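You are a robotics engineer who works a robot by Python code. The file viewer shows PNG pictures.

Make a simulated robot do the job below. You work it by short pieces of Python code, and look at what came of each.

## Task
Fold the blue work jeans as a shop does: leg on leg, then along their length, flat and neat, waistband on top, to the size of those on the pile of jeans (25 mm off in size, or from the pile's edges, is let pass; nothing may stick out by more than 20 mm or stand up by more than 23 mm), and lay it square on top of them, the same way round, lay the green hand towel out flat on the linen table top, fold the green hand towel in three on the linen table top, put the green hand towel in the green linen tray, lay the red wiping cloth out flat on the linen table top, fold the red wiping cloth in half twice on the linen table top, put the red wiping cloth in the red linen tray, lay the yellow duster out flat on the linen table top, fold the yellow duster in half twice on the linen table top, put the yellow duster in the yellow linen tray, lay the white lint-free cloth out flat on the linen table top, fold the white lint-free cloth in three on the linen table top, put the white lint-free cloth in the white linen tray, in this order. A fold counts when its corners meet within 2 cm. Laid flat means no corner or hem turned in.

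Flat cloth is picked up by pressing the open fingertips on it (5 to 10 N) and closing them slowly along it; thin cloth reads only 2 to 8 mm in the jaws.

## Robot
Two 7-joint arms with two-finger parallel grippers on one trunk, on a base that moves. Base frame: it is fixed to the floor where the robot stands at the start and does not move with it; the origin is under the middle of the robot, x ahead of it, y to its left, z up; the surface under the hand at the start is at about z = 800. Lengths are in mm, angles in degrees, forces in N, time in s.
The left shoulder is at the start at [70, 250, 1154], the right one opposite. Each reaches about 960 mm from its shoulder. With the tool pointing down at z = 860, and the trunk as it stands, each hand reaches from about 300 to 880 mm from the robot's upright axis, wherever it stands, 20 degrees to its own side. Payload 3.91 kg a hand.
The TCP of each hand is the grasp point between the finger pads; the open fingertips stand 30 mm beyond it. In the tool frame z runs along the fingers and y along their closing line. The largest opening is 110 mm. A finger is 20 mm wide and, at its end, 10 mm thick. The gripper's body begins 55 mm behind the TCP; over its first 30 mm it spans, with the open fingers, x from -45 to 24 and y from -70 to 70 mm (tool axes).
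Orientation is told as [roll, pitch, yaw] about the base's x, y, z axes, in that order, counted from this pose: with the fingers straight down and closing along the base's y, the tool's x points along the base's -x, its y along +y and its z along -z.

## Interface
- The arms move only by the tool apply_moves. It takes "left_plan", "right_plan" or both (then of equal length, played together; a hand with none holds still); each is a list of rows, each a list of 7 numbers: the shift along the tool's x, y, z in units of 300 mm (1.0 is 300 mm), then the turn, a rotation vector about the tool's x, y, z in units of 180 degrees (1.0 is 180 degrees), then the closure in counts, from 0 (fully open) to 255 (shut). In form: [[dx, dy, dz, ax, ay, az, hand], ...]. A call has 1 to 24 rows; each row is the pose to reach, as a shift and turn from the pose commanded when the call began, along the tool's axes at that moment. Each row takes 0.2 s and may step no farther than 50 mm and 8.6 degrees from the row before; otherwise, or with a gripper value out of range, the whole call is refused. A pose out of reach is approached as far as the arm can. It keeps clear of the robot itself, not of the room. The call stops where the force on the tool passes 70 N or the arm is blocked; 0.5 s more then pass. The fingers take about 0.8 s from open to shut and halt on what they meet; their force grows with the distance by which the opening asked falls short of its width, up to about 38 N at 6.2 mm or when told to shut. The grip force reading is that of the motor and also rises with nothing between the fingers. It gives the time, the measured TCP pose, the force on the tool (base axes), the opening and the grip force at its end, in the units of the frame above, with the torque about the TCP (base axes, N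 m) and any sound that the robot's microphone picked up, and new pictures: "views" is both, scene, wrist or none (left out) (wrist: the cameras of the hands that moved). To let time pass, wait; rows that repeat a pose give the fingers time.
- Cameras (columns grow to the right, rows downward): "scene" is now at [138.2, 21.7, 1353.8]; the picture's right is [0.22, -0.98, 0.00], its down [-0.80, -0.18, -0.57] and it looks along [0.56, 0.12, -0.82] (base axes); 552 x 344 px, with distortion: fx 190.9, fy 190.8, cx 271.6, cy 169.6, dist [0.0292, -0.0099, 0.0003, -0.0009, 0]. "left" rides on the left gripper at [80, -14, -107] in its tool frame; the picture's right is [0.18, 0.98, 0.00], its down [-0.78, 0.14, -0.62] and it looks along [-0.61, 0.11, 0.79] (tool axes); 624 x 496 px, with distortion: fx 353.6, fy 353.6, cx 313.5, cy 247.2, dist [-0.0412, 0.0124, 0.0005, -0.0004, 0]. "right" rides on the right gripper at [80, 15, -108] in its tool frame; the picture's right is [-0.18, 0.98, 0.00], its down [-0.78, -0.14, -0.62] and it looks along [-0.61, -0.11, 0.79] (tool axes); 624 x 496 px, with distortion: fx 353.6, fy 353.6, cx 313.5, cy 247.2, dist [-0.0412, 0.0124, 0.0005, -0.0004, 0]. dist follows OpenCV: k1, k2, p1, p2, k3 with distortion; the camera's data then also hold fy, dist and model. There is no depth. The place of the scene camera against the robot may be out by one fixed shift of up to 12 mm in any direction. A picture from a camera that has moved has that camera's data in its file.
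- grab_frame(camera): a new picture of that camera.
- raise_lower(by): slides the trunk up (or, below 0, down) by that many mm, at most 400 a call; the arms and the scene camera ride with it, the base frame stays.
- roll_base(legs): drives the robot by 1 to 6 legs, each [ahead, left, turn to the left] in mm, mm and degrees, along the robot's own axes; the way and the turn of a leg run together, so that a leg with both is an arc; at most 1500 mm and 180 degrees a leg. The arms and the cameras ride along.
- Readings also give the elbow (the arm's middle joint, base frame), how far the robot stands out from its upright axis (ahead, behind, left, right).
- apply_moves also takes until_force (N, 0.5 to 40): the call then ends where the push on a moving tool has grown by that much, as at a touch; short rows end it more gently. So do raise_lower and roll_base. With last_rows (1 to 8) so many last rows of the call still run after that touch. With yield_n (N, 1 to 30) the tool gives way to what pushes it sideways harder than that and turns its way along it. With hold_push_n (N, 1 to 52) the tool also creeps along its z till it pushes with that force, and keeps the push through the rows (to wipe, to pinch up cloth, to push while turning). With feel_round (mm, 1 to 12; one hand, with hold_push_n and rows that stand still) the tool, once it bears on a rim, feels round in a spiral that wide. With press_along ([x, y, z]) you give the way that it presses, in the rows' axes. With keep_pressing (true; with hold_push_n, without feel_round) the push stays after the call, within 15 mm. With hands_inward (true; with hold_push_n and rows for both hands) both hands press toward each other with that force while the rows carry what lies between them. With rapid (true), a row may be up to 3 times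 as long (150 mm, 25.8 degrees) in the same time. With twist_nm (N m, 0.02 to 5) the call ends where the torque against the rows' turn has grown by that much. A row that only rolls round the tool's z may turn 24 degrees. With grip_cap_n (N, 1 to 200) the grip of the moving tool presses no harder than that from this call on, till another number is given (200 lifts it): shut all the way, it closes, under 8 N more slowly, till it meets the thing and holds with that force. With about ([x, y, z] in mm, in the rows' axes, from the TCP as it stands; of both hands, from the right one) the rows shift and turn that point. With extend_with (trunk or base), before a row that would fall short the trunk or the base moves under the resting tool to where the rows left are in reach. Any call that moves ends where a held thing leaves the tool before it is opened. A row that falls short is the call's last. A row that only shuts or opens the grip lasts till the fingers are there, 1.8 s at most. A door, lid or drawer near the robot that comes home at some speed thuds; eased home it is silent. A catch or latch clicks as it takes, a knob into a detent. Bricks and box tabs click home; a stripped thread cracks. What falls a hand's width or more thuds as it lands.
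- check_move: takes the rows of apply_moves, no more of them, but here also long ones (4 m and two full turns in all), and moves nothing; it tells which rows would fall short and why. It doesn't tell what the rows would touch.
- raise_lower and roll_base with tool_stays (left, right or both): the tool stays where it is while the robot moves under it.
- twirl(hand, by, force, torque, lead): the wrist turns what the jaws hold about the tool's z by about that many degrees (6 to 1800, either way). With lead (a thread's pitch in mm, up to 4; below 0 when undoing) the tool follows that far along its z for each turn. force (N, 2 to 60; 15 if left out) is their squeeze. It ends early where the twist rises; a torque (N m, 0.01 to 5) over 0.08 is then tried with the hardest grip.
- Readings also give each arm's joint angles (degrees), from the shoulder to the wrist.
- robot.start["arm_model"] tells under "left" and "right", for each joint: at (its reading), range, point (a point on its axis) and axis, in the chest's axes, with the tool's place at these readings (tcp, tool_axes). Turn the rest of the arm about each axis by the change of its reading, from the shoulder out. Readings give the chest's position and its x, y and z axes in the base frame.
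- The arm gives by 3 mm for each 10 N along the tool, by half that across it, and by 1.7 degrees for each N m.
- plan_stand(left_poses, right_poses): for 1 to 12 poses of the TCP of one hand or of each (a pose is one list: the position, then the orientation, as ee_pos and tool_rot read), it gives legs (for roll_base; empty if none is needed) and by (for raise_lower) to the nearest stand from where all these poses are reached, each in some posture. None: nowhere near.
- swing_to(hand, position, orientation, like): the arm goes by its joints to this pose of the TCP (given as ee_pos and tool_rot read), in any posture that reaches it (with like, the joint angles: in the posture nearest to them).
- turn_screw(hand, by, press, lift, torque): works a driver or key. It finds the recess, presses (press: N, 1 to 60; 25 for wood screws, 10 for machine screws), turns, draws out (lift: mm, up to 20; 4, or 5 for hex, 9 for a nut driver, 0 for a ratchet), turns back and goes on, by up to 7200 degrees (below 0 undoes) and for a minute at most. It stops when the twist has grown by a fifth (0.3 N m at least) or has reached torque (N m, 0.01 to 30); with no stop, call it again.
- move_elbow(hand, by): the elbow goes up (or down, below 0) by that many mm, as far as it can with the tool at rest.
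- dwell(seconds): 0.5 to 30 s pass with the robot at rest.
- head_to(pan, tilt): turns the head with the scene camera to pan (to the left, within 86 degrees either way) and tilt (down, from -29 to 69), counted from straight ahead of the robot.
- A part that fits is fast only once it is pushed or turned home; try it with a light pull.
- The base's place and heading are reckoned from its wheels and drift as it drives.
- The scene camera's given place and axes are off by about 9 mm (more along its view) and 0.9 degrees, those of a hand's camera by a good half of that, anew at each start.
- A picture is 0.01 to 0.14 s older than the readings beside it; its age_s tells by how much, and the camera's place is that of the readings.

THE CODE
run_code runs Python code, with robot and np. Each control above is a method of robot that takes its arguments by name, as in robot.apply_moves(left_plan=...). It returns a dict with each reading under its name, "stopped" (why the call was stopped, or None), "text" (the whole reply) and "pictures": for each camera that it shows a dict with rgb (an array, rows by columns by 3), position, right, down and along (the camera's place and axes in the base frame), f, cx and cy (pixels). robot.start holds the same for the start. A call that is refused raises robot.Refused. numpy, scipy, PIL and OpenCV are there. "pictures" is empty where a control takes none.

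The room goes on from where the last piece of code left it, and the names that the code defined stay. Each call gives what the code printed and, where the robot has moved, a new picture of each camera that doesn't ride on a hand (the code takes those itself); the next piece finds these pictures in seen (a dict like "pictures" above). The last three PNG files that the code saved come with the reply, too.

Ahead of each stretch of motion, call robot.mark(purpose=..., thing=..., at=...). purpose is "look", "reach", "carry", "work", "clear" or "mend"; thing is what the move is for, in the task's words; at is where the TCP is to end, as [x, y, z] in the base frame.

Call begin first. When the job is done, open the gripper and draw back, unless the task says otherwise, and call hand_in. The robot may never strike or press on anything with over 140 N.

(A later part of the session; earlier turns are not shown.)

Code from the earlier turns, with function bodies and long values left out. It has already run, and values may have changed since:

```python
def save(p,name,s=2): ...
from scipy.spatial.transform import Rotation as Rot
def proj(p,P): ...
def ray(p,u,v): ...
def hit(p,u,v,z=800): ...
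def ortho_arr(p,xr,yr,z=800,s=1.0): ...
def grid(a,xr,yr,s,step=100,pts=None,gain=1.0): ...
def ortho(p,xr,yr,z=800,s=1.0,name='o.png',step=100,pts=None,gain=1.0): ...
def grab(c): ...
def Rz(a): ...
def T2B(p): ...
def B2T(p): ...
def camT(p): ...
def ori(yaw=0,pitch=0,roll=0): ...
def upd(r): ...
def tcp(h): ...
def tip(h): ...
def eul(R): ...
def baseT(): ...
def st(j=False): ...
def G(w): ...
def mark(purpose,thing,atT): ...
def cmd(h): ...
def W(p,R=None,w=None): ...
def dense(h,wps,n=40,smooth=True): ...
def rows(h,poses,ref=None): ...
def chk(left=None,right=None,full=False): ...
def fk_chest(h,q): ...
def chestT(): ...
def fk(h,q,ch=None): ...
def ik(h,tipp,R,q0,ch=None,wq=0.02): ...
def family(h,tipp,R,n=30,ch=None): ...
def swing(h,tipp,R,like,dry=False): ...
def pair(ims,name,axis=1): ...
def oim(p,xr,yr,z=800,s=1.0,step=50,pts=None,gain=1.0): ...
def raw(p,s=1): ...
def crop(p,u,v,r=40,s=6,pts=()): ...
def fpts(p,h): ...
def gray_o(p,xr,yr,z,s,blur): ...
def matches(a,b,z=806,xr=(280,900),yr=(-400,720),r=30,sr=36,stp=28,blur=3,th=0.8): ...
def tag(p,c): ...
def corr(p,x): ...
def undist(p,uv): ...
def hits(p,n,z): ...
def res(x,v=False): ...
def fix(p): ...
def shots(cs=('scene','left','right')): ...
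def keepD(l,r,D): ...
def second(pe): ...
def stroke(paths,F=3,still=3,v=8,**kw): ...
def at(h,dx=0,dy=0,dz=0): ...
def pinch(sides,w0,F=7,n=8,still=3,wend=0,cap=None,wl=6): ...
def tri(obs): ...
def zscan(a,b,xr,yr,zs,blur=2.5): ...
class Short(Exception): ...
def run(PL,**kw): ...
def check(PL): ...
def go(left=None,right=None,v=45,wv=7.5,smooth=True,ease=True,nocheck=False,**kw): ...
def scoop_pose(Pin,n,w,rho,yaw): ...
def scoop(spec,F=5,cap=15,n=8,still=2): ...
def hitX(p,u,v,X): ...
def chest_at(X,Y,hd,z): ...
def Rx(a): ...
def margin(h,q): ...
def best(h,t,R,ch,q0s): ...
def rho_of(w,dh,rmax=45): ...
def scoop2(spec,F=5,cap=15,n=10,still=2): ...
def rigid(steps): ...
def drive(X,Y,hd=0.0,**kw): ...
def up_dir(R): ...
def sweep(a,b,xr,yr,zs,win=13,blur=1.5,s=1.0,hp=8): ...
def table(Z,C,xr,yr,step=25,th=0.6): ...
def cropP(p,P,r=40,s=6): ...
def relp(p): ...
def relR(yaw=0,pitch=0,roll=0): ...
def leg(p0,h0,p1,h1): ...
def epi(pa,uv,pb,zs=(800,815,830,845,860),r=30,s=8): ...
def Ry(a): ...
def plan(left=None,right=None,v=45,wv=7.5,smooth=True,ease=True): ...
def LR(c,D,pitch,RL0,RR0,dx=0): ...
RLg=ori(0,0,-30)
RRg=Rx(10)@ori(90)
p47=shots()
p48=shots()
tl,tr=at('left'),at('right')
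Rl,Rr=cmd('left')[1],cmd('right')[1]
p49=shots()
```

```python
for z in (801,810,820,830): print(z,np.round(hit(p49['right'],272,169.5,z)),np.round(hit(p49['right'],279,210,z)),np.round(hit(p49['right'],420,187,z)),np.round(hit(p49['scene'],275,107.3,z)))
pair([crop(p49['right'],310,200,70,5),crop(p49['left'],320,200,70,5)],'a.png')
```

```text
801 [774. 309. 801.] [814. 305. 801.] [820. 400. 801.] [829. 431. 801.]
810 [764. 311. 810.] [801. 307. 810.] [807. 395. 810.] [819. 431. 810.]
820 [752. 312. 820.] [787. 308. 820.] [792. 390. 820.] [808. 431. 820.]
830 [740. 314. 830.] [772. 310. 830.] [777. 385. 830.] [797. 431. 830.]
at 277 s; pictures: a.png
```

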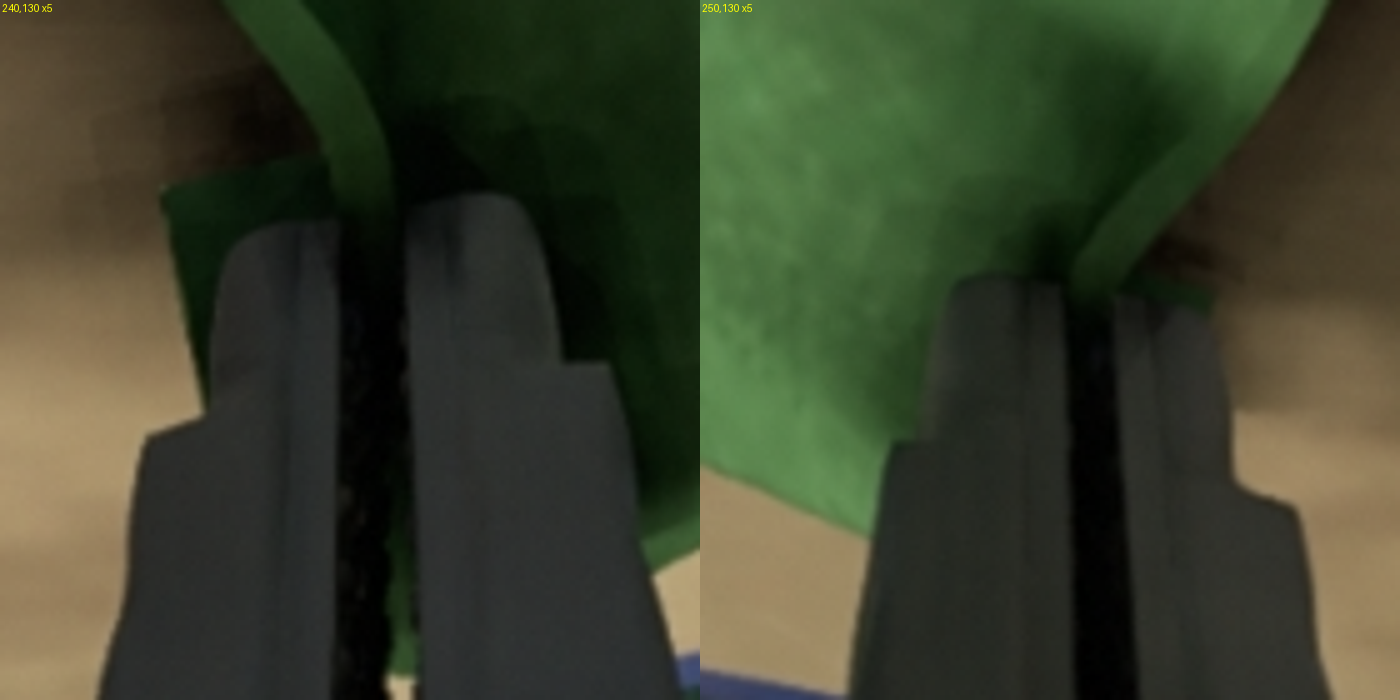

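```python
tl,tr=at('left'),at('right')
go(left=[W(tl+[-25,0,28]),W(tl+[-60,0,32]),W(tl+[-75,0,12])],right=[W(tr+[-25,0,28]),W(tr+[-60,0,32]),W(tr+[-75,0,12])],v=20); st()
p50=shots(); oim(p50['scene'],(260,950),(150,720),803,1.1,50).save('a.png'); pair([raw(p50['left'],1.1).rotate(180),raw(p50['right'],1.1).rotate(180)],'c.png')
```

```text
L tip [666.  543.9 858.6] ypr [  0.2 -24.5  -5. ] F [ 0.6 -0.2 -0.7] w 2.7 gf 17.0 
R tip [669.1 330.7 857.2] ypr [ -0.  -25.1   5.2] F [ 0.4 -0.6  0.8] w 3.6 gf 13.0 
["left joints allow a turn about the tool's z of: [270.0, -160.0]", "right joints allow a turn about the tool's z of: [160.0, -270.0]"]
at 279 s; pictures: scene, a.png, c.png
```

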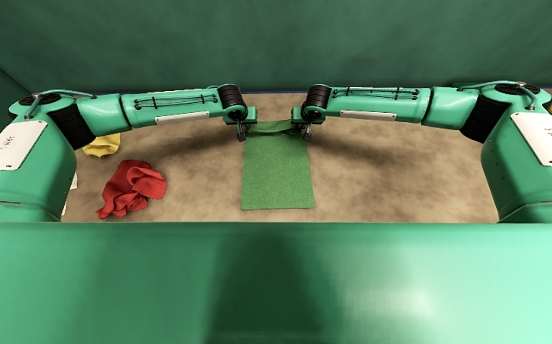

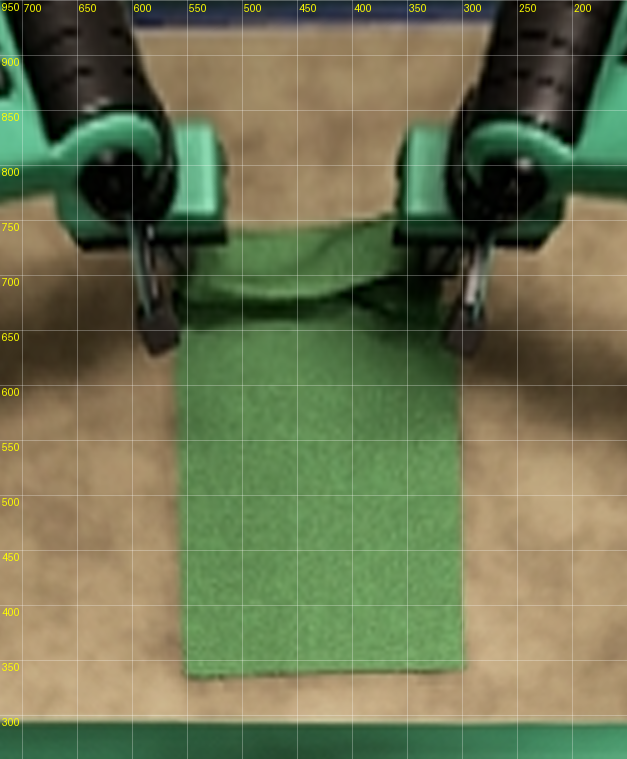

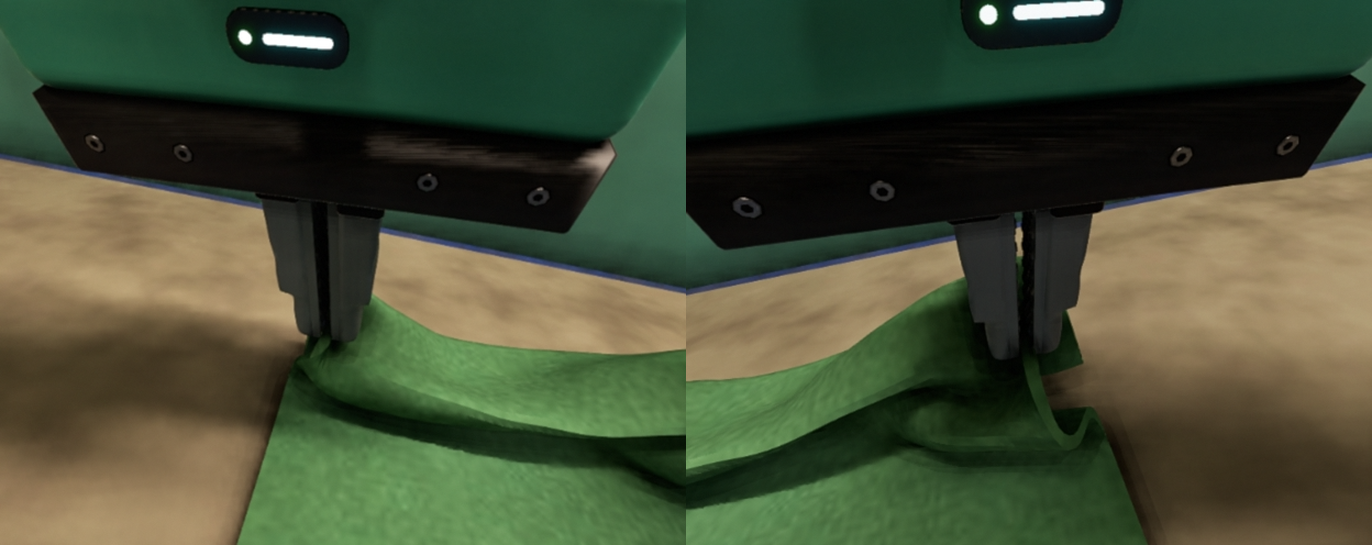

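```python
tl,tr=at('left'),at('right'); Rl,Rr=cmd('left')[1],cmd('right')[1]
go(left=[W([685,545,890],Ry(-12)@Rl),W([690,545,925],Ry(-27)@Rl)],right=[W([685,329,890],Ry(-12)@Rr),W([690,329,925],Ry(-27)@Rr)],v=25); st()
p51=shots(); raw(p51['scene'],5).crop((1000,350,1750,800)).save('a.png'); pair([raw(p51['left'],1.1).rotate(180),raw(p51['right'],1.1).rotate(180)],'c.png')
```

```text
L tip [690.1 545.3 923.6] ypr [  0.2 -51.9  -5. ] F [ 0.2  0.4 -1. ] w 2.7 gf 16.3 
R tip [689.3 331.  925.9] ypr [  0.7 -52.1   4.4] F [-0.1 -0.2  0. ] w 3.6 gf 12.7 
["left joints allow a turn about the tool's z of: [300.0, -160.0]", "right joints allow a turn about the tool's z of: [160.0, -300.0]"]
at 281 s; pictures: scene, a.png, c.png
```

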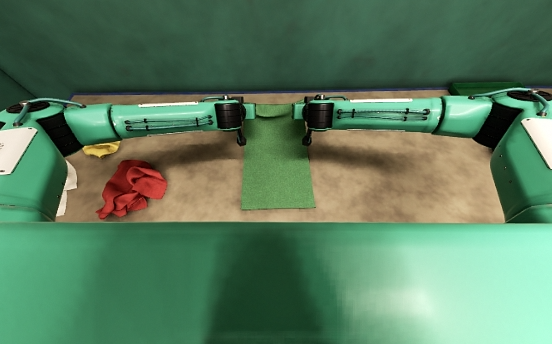

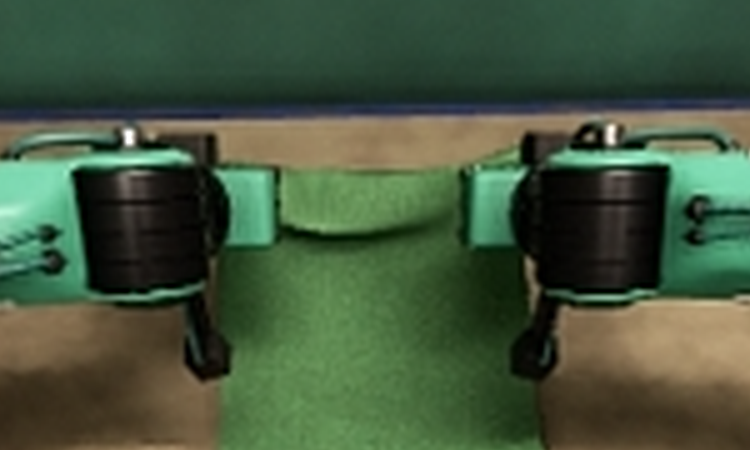

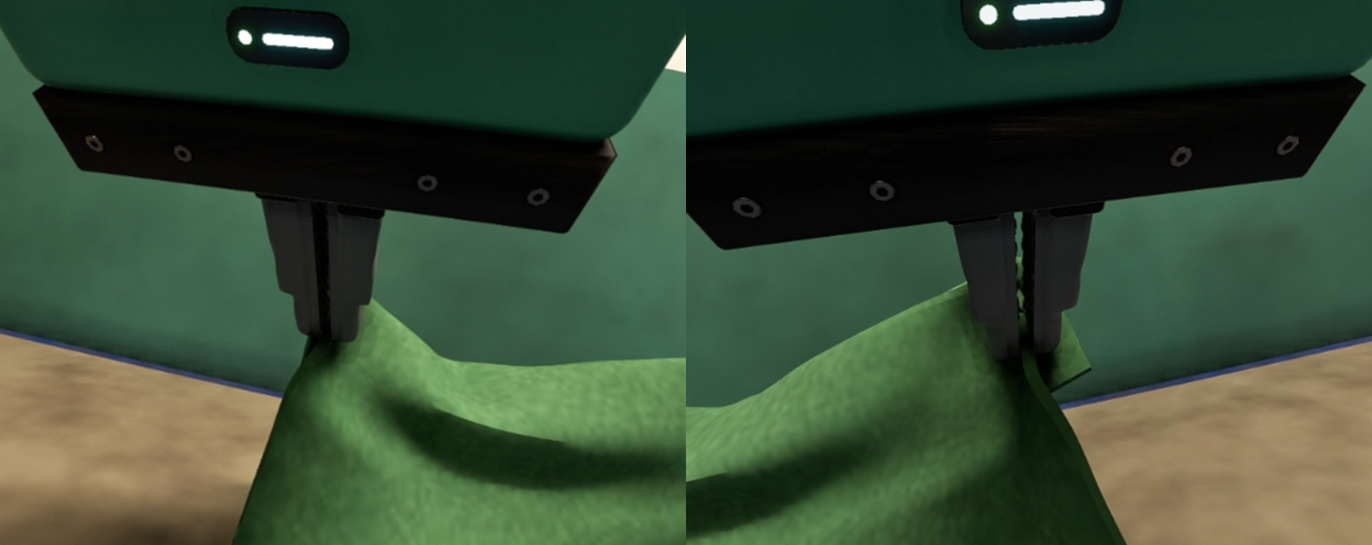

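```python
Rl,Rr=cmd('left')[1],cmd('right')[1]
go(left=[W([722,545,880],Ry(-3)@Rl),W([742,545,840],Ry(0)@Rl),W([748,544,822],Ry(8)@Rl)],right=[W([722,330,880],Ry(-3)@Rr),W([742,330,840],Ry(0)@Rr),W([748,330,822],Ry(8)@Rr)],v=22); st()
p52=shots(); oim(p52['scene'],(260,950),(150,720),803,1.1,50).save('a.png'); pair([raw(p52['left'],1.1).rotate(180),raw(p52['right'],1.1).rotate(180)],'c.png')
```

```text
L tip [748.8 542.9 821.9] ypr [  0.1 -43.6  -5.1] F [-1.   0.1  0.6] w 2.7 gf 16.5 
R tip [748.2 328.9 823.2] ypr [  0.2 -44.4   4.8] F [ 0.4 -0.6  0.1] w 3.6 gf 13.1 
["left joints allow a turn about the tool's z of: [300.0, -160.0]", "right joints allow a turn about the tool's z of: [160.0, -300.0]"]
at 284 s; pictures: scene, a.png, c.png
```

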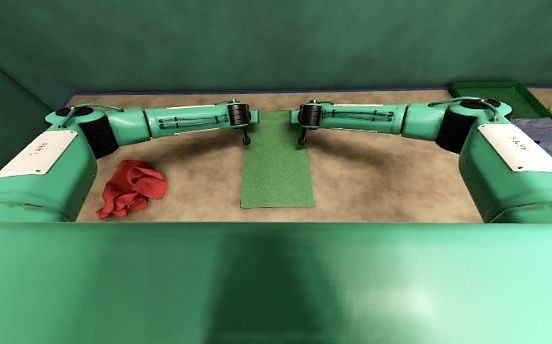

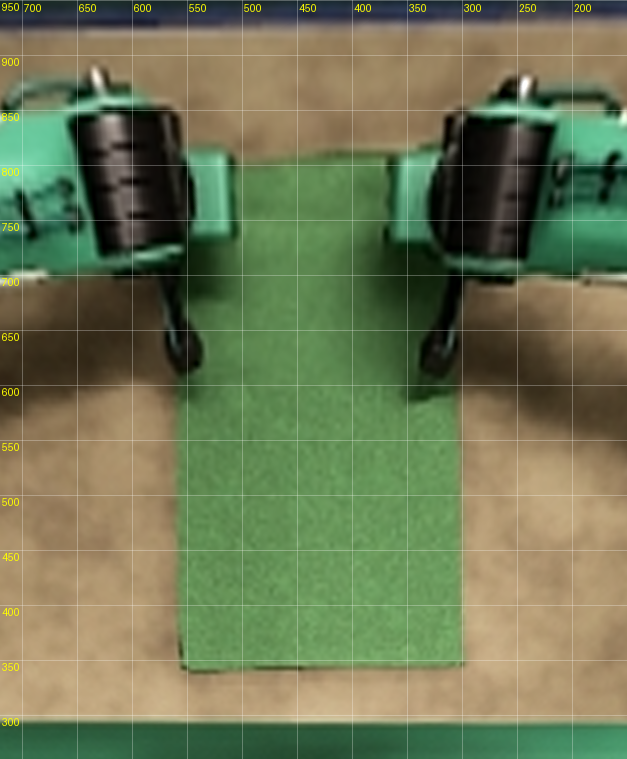

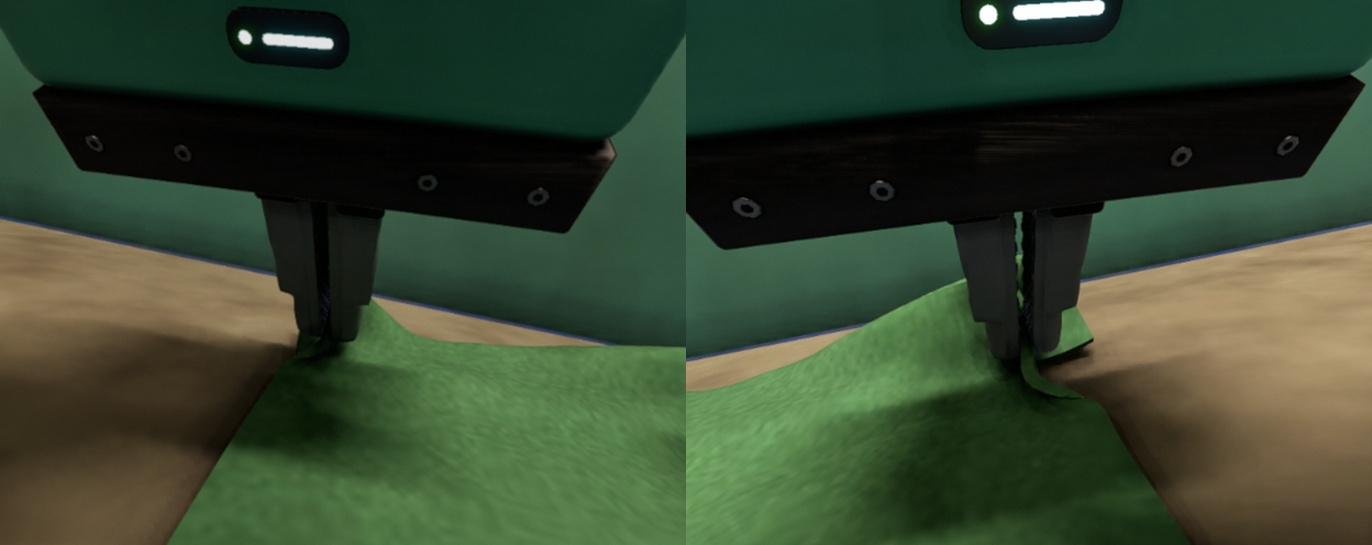

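```python
tl,tr=at('left'),at('right'); Rl,Rr=cmd('left')[1],cmd('right')[1]
go(left=[W([752,544,810],Ry(22)@Rl)],right=[W([752,329,810],Ry(22)@Rr)],v=15)
tl,tr=at('left'),at('right')
go(left=[W(tl+[0,6,0],None,16),W(tl+[0,13,1],None,32)],right=[W(tr+[0,-6,0],None,16),W(tr+[0,-13,1],None,32)],v=12,ease=False)
go(left=[W(tl+[-8,20,35]),W([520,545,900],ori(-60),36),W([380,540,880],ori(-90),36)],right=[W(tr+[-8,-20,35]),W([520,320,900],ori(60),36),W([380,318,880],ori(90),36)]); st(True)
p53=shots(); oim(p53['scene'],(260,950),(150,720),803,1.1,50).save('b.png'); pair([oim(p53['left'],(290,450),(440,600),804,4,25),oim(p53['right'],(290,450),(270,430),804,4,25)],'a.png')
for X,z,ro,pi in [(380,1335,40,-20),(380,1335,30,-35),(420,1335,30,-35),(420,1335,45,-10),(450,1335,20,-45)]:
    e,q=best('right',[X,323,z],Ry(pi)@Rx(ro)@ori(90),chestT(),[[110,50,-90,110,70,-80,0],[140,50,-110,120,70,-80,0]]); print(X,z,ro,pi,round(e,1),np.round(q),np.round(fk('right',q)[2][3]))
```

```text
L tip [380.9 538.4 880.6] ypr [-90.   -0.1   0.1] F [ 0.6 -1.   0.2] w 35.7 gf 0.1 [  83   35 -110  129   70  -76    8]
R tip [380.1 317.3 879.9] ypr [90.4 -0.2 -0. ] F [-0.4 -0.9 -0.4] w 37.4 gf 0.1 [  87   36 -114  130   71  -72    8]
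["left joints allow a turn about the tool's z of: [190.0, -170.0]", "right joints allow a turn about the tool's z of: [170.0, -190.0]"]
380 1335 40 -20 0.1 [132.  61. -87. 132. 126. -61. -20.] [ 226. -160. 1386.]
380 1335 30 -35 0.1 [140.  58. -89. 137. 111. -64. -11.] [ 217. -147. 1422.]
420 1335 30 -35 0.1 [137.  57. -91. 133. 108. -63. -15.] [ 233. -142. 1418.]
420 1335 45 -10 0.0 [123.  60. -86. 123. 132. -62. -26.] [ 254. -154. 1367.]
450 1335 20 -45 0.1 [140.  51. -96. 134.  94. -67.  -8.] [ 243. -116. 1451.]
at 290 s; pictures: scene, b.png, a.png
```

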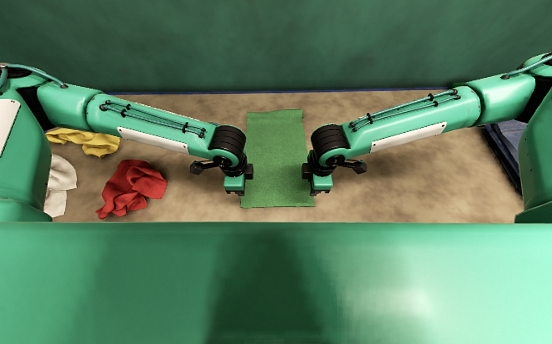

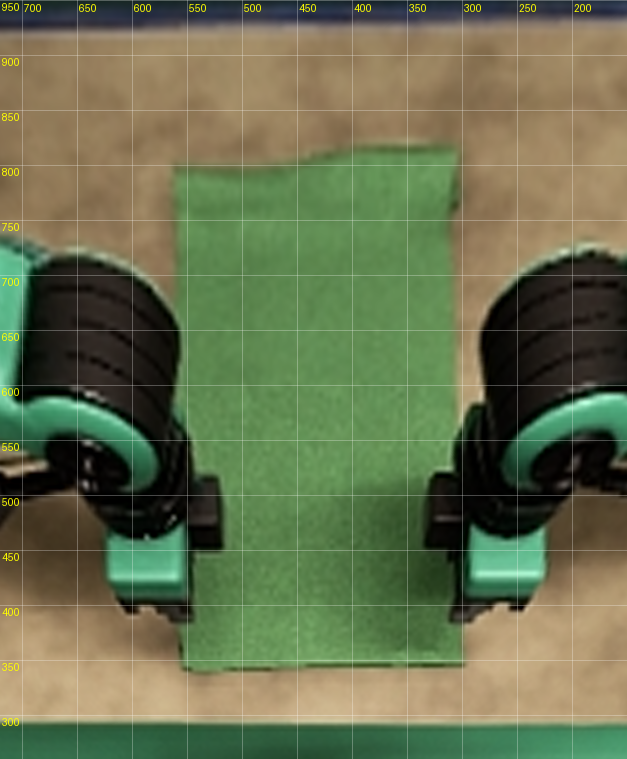

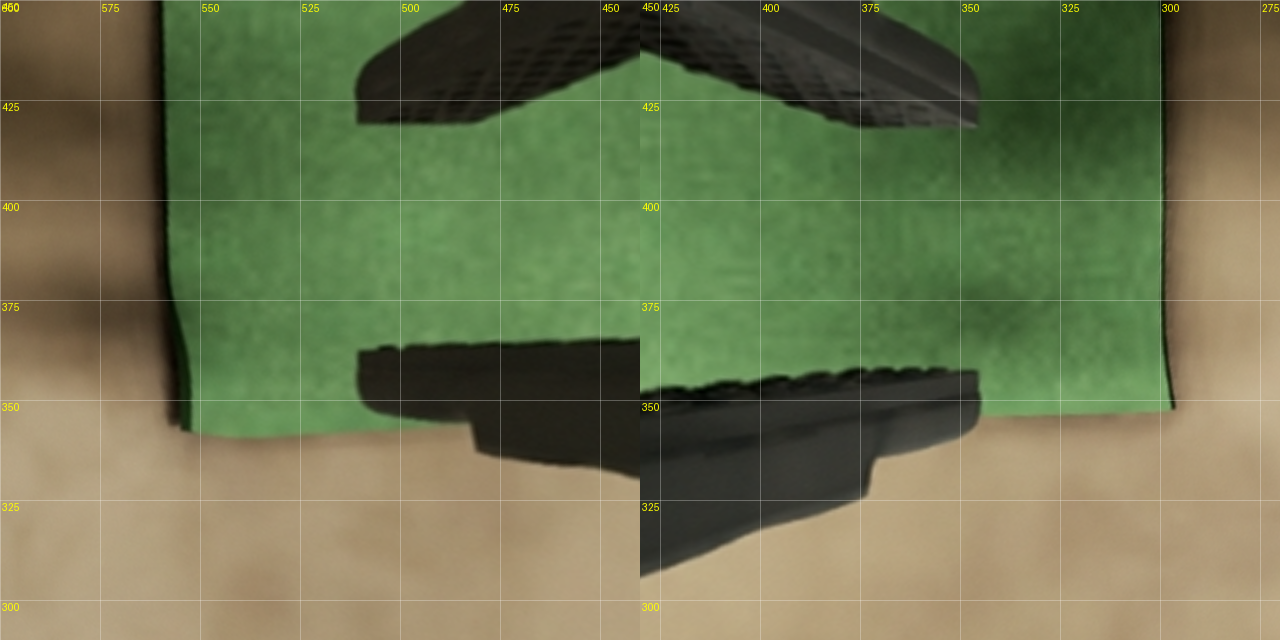

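```python
def grip_edges(spec,w0=36,F=5,cap=12,zc=802.3,rho=(3,5),hover=True):
    "spec: hand -> (Pin xy, n, yaw)"
    T={h:scoop_pose([p[0],p[1],zc if np.isscalar(zc) else zc[h]],n,w0,rho[0],yaw) for h,(p,n,yaw) in spec.items()}
    go(**{h:([W(t+[0,0,22],R,w0)] if hover else [])+[W(t+[0,0,0.7],R,w0)] for h,(t,R) in T.items()},v=24)
    scoop({h:(n,w0,rho[0],rho[1],yaw,4) for h,(p,n,yaw) in spec.items()},F=F,cap=cap,n=6,still=2); st()
grip_edges({'left':((367,539),[-1,0],-90),'right':((372,317),[-1,0],90)})
D=np.linalg.norm(at('left')-at('right')); print(D); Yc=430
def two(c,D,pitch,roll=0,yl=-90,yr=90):
    c=np.array(c,float)
    return W(c+[0,D/2,0],Ry(pitch)@Rx(-roll)@ori(yl)),W(c-[0,D/2,0],Ry(pitch)@Rx(roll)@ori(yr))
def seq(L,**k):
    ab=[two(*x,**k) for x in L]; return [a for a,b in ab],[b for a,b in ab]
up=[((385,Yc,850),D,0,0),((450,Yc,1020),D,-5,8),((500,Yc,1200),D,-15,22),((460,Yc,1335),D,-22,35),((350,Yc,1350),D,-20,42)]
chk(*seq(up))
```

```text
L tip [363.4 539.4 802.3] ypr [-90.    0.1   4.7] F [ 0.7 -0.2  6.4] w 13.9 gf 4.9 
R tip [369.5 316.6 802.7] ypr [90.1 -0.1 -4.9] F [0.3 1.6 5.7] w 12.7 gf 3.5 
["left joints allow a turn about the tool's z of: [210.0, -220.0]", "right joints allow a turn about the tool's z of: [220.0, -200.0]"]
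222.91675841659696
16 rows; every row is in reach
at 294 s; pictures: scene
```

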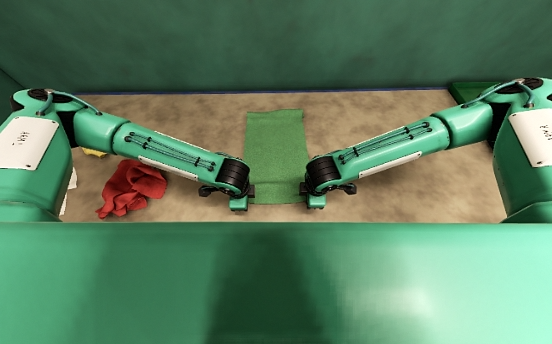

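```python
p54=shots(('left','right')); pair([raw(p54['left'],1.0).rotate(180),raw(p54['right'],1.0).rotate(180)],'c.png')
mark('mend','green hand towel, laying it out the other way up',[850,430,840])
go(*seq(up[:1]),v=25); st()
```

```text
L tip [385.1 543.5 851.5] ypr [-90.    0.    0.2] F [-0.3 -0.9 -0.1] w 2.9 gf 12.9 
R tip [386.3 319.1 850.6] ypr [89.8  0.1  0.2] F [0.7 0.6 0.8] w 4.2 gf 13.6 
["left joints allow a turn about the tool's z of: [190.0, -190.0]", "right joints allow a turn about the tool's z of: [190.0, -190.0]"]
at 295 s; pictures: scene, c.png
```

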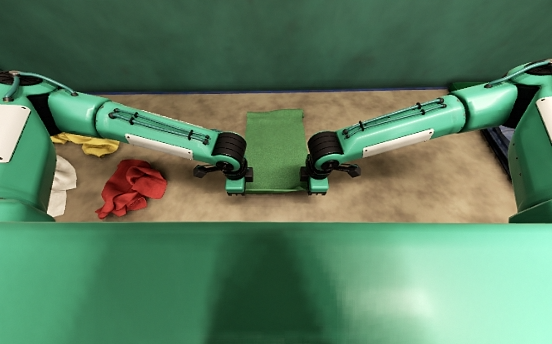

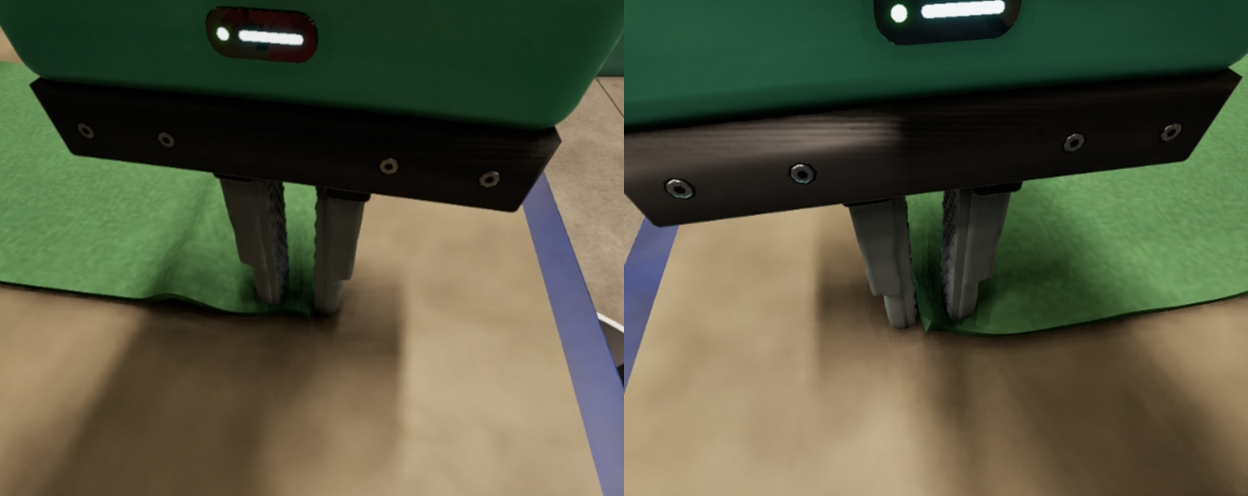

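```python
p55=shots(('left','right')); pair([raw(p55['left'],1.0).rotate(180),raw(p55['right'],1.0).rotate(180)],'c.png')
go(*seq(up[1:]),v=42); st(True)
p56=shots(); save(p56['scene'],'b.png',2); pair([raw(p56['left'],1.0).rotate(180),raw(p56['right'],1.0).rotate(180)],'a.png')
```

```text
L tip [ 352.   539.  1350.3] ypr [-107.3  -38.8   26.1] F [ 0.5 -5.1  0.4] w 2.9 gf 12.7 [117  60 -65 134 123 -68 -11]
R tip [ 349.5  318.9 1349.5] ypr [107.4 -38.9 -26.4] F [-0.2  4.2  0.1] w 4.2 gf 13.9 [121  63 -69 134 126 -67 -15]
["left joints allow a turn about the tool's z of: [170.0, -200.0]", "right joints allow a turn about the tool's z of: [200.0, -170.0]"]
at 300 s; pictures: scene, c.png, b.png, a.png
```

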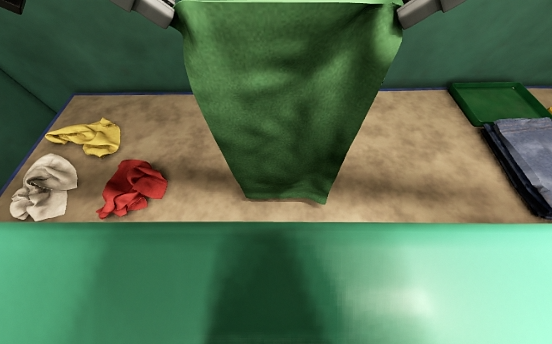

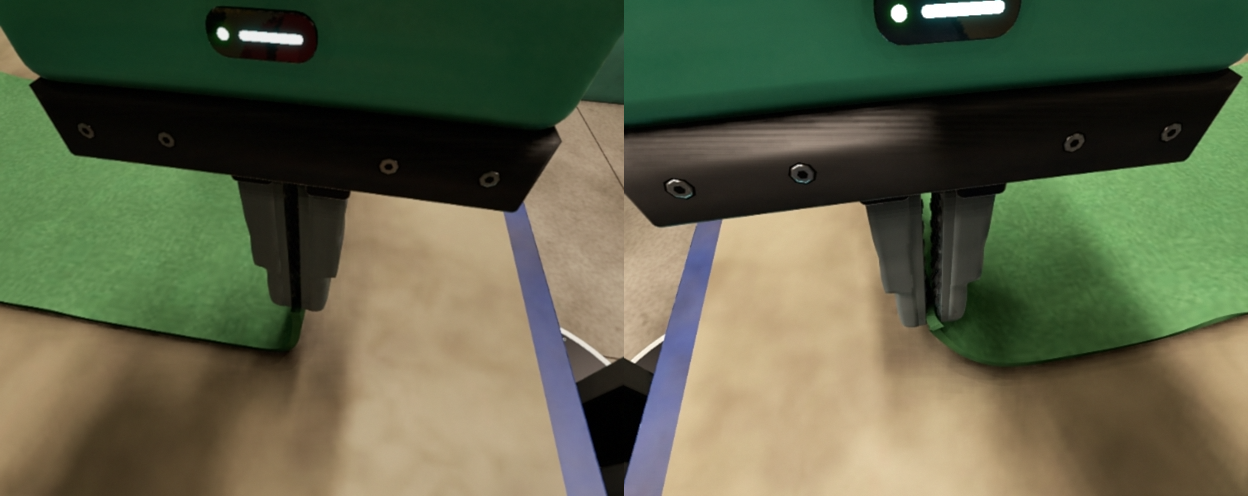

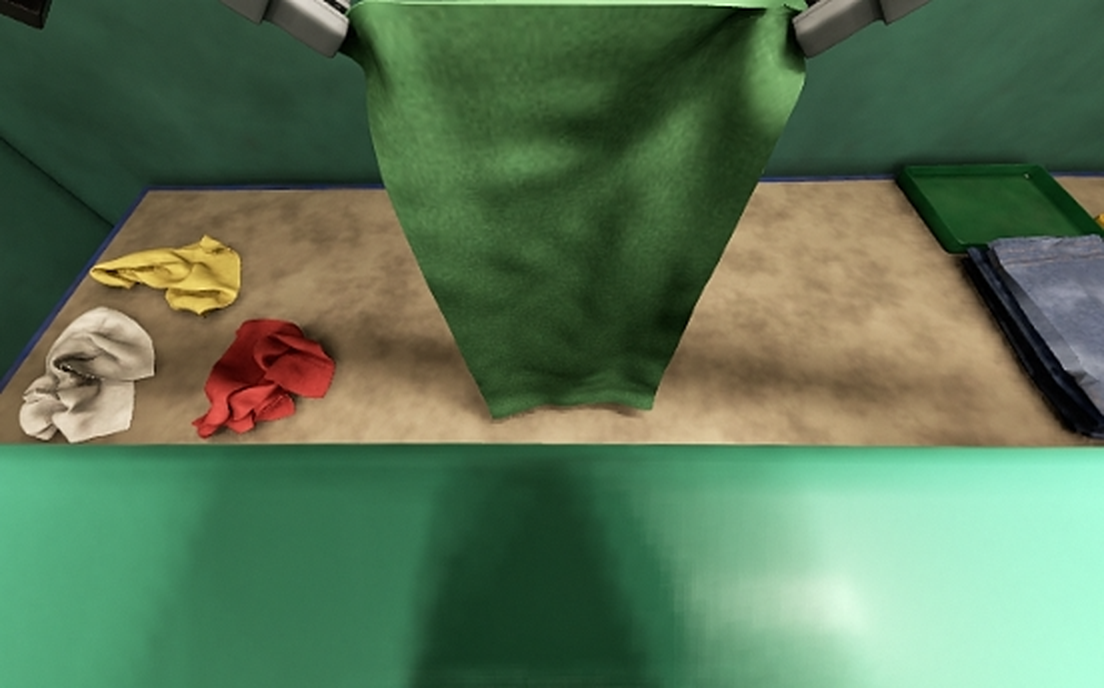

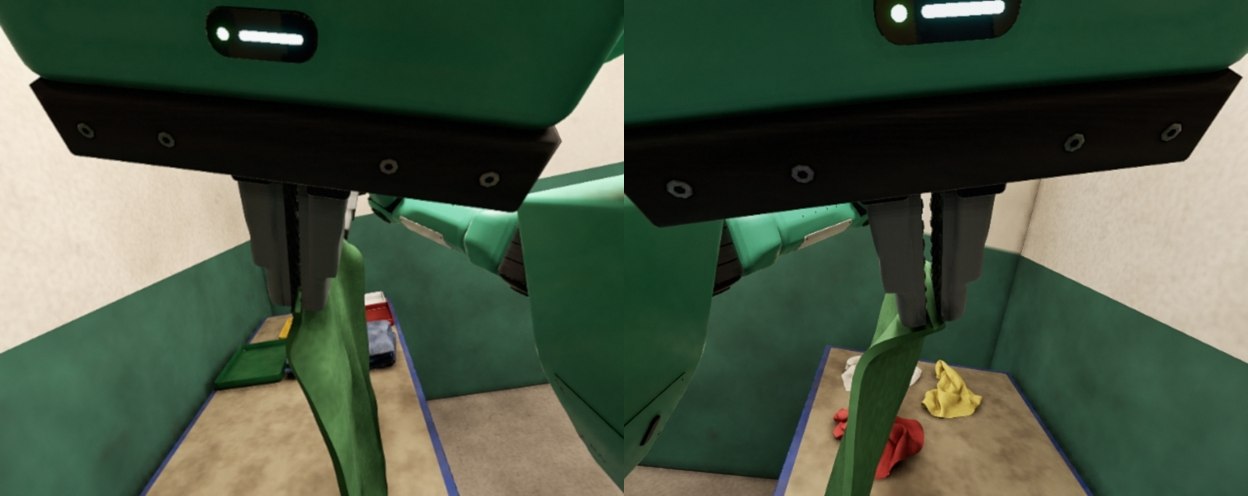

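```python
D2=D-4
dn=[((338,Yc,1320),D2,-19,42),((395,Yc,1282),D2,-17,38),((540,Yc,1140),D2,-10,22),((680,Yc,990),D2+2,-3,8),((740,Yc,910),D2+3,0,0)]
go(*seq(dn),v=35); st()
r=drive(80,baseT()[0][1],0); print(baseT()); st()
Yc=(at('left')[1]+at('right')[1])/2
go(*seq([((848,Yc,850),D2+3,3,0),((860,Yc,812),D2+3,5,0)]),v=25); st(True)
p57=shots(); oim(p57['scene'],(300,950),(150,720),803,1.2,50).save('b.png'); pair([raw(p57['left'],1.0).rotate(180),raw(p57['right'],1.0).rotate(180)],'a.png')
```

```text
L tip [738.1 541.9 908.4] ypr [-89.8  -0.1  -0.3] F [-0.6 -1.   0.3] w 2.9 gf 13.4 
R tip [738.  316.8 908. ] ypr [90.1  0.1  0.3] F [0.6 0.6 0.4] w 4.1 gf 13.1 
["left joints allow a turn about the tool's z of: [120.0, -220.0]", "right joints allow a turn about the tool's z of: [220.0, -120.0]"]
(array([ 78.20505096, 436.39558889]), 0.09999999999999964, array([  86.60888294,  434.5583061 , 1245.1       ]), np.float64(-0.02942429767332435))
L tip [816.4 543.6 908.2] ypr [-89.8  -0.2  -0.3] F [-1.1 -0.8 -0.1] w 2.9 gf 13.6 
R tip [817.4 318.2 909.3] ypr [90.2  0.   0.3] F [-1.   1.1  0.2] w 4.1 gf 13.0 
L tip [863.8 540.7 812.6] ypr [-89.7   0.3  -5.1] F [ 0.5 -0.2  4.9] w 2.9 gf 13.5 [ 74  -7 -98   7  94 -79 -75]
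R tip [862.5 320.6 811. ] ypr [90.2 -0.2  4.9] F [-0.2  0.4 -0.4] w 4.1 gf 13.5 [  75   -3 -100   15   97  -78  -72]
["left joints allow a turn about the tool's z of: [100.0, -250.0]", "right joints allow a turn about the tool's z of: [250.0, -100.0]"]
at 312 s; pictures: scene, b.png, a.png
```

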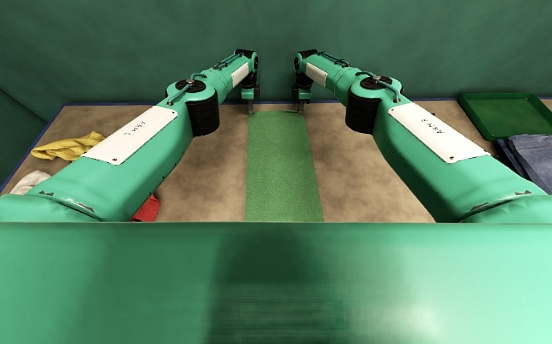

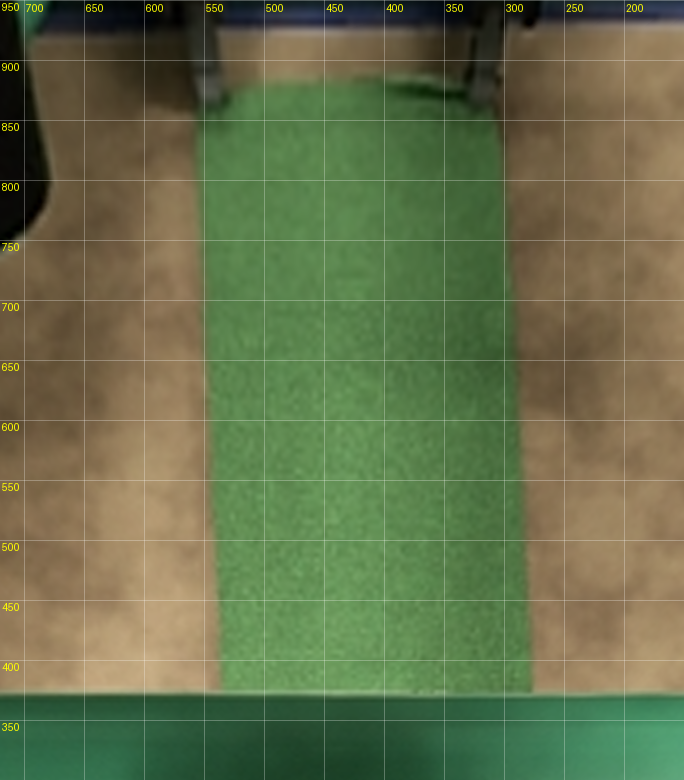

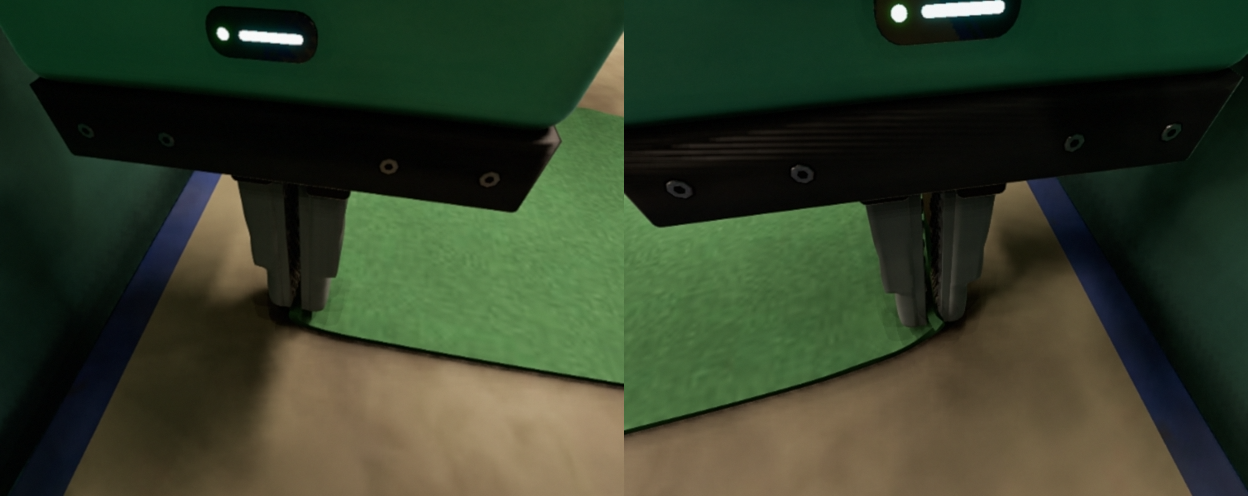

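```python
mark('clear','green hand towel',[850,430,910])
tl,tr=at('left'),at('right'); tl[2]=tr[2]=812
go(left=[W(tl+[1,0,0],ori(-90),16),W(tl+[8,0,2],None,34)],right=[W(tr+[2,0,0],ori(90),16),W(tr+[8,0,2],None,34)],v=12,ease=False)
go(left=[W(tl+[8,0,25]),W([860,542,875],None,36)],right=[W(tr+[8,0,25]),W([860,320,875],None,36)],v=30); st()
r=upd(robot.head_to(pan=0,tilt=47))
p58=shots(); oim(p58['scene'],(260,950),(150,720),803,1.4,50).save('b.png'); pair([oim(p58['left'],(780,940),(440,600),804,4,25),oim(p58['right'],(780,940),(270,430),804,4,25)],'a.png')
```

```text
L tip [859.8 540.6 874.1] ypr [-90.3  -0.2  -0.1] F [ 0.1 -0.3 -0.2] w 38.1 gf 0.1 
R tip [858.7 319.1 875.2] ypr [89.7 -0.1  0.1] F [-0.3  0.1  0.3] w 34.6 gf 0.0 
["left joints allow a turn about the tool's z of: [110.0, -230.0]", "right joints allow a turn about the tool's z of: [230.0, -110.0]"]
at 318 s; pictures: scene, b.png, a.png
```

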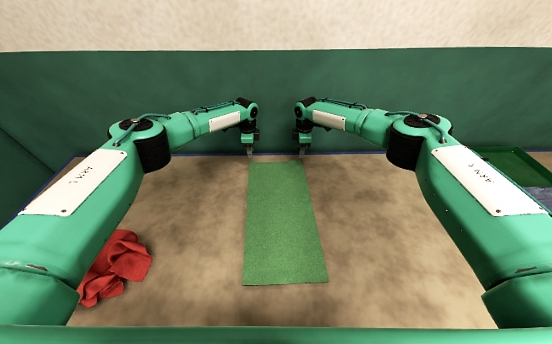

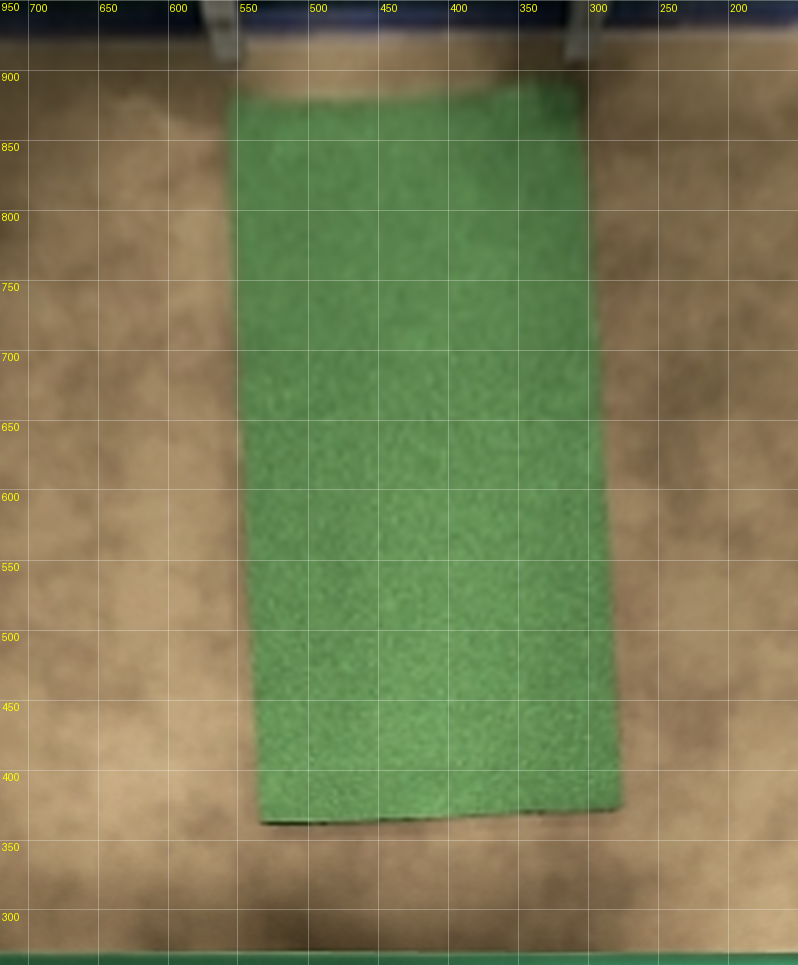

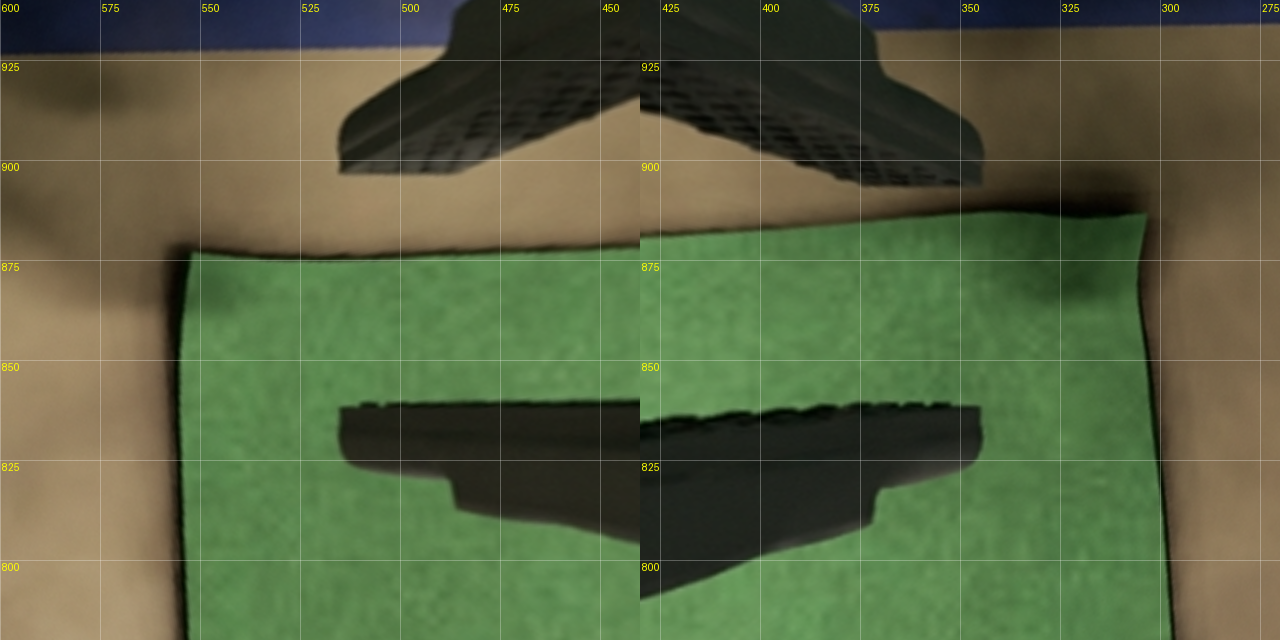

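```python
def grip_edges(spec,w0=36,F=4,cap=25,zc=802.3,rho=(3,5),hover=True):
    T={h:scoop_pose([p[0],p[1],zc if np.isscalar(zc) else zc[h]],n,w0,rho[0],yaw) for h,(p,n,yaw) in spec.items()}
    go(**{h:([W(t+[0,0,22],R,w0)] if hover else [])+[W(t+[0,0,0.7],R,w0)] for h,(t,R) in T.items()},v=24)
    scoop({h:(n,w0,rho[0],rho[1],yaw,4) for h,(p,n,yaw) in spec.items()},F=F,cap=cap,n=8,still=2); st()
def fold_path(start,end,R0s,yawdir,tilt=35,hmax=None,zend=815):
    "start,end: hand -> xy of the grip; tool tips over toward the fold"
    out={}
    for h in start:
        a=np.array(start[h][:2],float); b=np.array(end[h],float); d=b-a; L=np.linalg.norm(d); u=d/L
        H=hmax or 0.36*L; ax=np.cross([u[0],u[1],0],[0,0,1.]); ax=-ax
        wp=[]
        for f,g,t in [(0.04,0.3,0),(0.22,0.8,0.2),(0.5,1,0.5),(0.78,0.75,0.8),(0.95,0.33,1),(1,None,1)]:
            z=zend if g is None else 803+H*g
            wp.append(W(np.r_[a+d*f,max(z,zend)],Rot.from_rotvec(ax*np.radians(tilt*t)).as_matrix()@R0s[h]))
        out[h]=wp
    return out
th=2.6; u=Rz(th)@[1,0,0]; v_=Rz(th)@[0,1,0]
FL=np.array([877,556.,0]); FR=np.array([888,303.,0]); NL=np.array([362,535.,0]); NR=np.array([372,276.,0])
gl=FL-26*u-18*v_; gr=FR-26*u+18*v_
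mark('reach','green hand towel, far corners',[860,430,830])
grip_edges({'left':(gl[:2],u[:2],-90+th),'right':(gr[:2],u[:2],90+th)})
p59=shots(('left','right')); pair([raw(p59['left'],1.0).rotate(180),raw(p59['right'],1.0).rotate(180)],'c.png')
fp=fold_path({'left':at('left'),'right':at('right')},{'left':(NL+204*u-18*v_)[:2],'right':(NR+204*u+20*v_)[:2]},{'left':ori(-90+th),'right':ori(90+th)},None,tilt=35,zend=816)
print([ (np.round(w[0]),np.round(w[1][:,2],2)) for w in fp['left']]); chk(**fp)
```

```text
Traceback (most recent call last):
  File "code85", line 22, in <module>
    grip_edges({'left':(gl[:2],u[:2],-90+th),'right':(gr[:2],u[:2],90+th)})
    ~~~~~~~~~~^^^^^^^^^^^^^^^^^^^^^^^^^^^^^^^^^^^^^^^^^^^^^^^^^^^^^^^^^^^^^
  File "code85", line 4, in grip_edges
    go(**{h:([W(t+[0,0,22],R,w0)] if hover else [])+[W(t+[0,0,0.7],R,w0)] for h,(t,R) in T.items()},v=24)
    ~~^^^^^^^^^^^^^^^^^^^^^^^^^^^^^^^^^^^^^^^^^^^^^^^^^^^^^^^^^^^^^^^^^^^^^^^^^^^^^^^^^^^^^^^^^^^^^^^^^^^
  File "code32", line 9, in go
    if 'every row is in reach' not in t: raise Short('NOT MOVED: '+t)
                                         ^^^^^^^^^^^^^^^^^^^^^^^^^^^^
Short: NOT MOVED: left hand would fall short: row 5 (row 5: the arm is stretched; short by 11.0 mm and 0.0 degrees; the last pose is in reach with the trunk moved by -50.0 mm; with extend_with the robot looks for a place from which the rows are in reach)
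right hand would fall short: row 3, 4, 5 (row 3: joint 4 at its end (1 is at the shoulder); short by 3.0 mm and 0.0 degrees; the last pose is in reach with the trunk moved by -50.0 mm; with extend_with the robot looks for a place from which the rows are in reach)
at 318 s; pictures: scene
```

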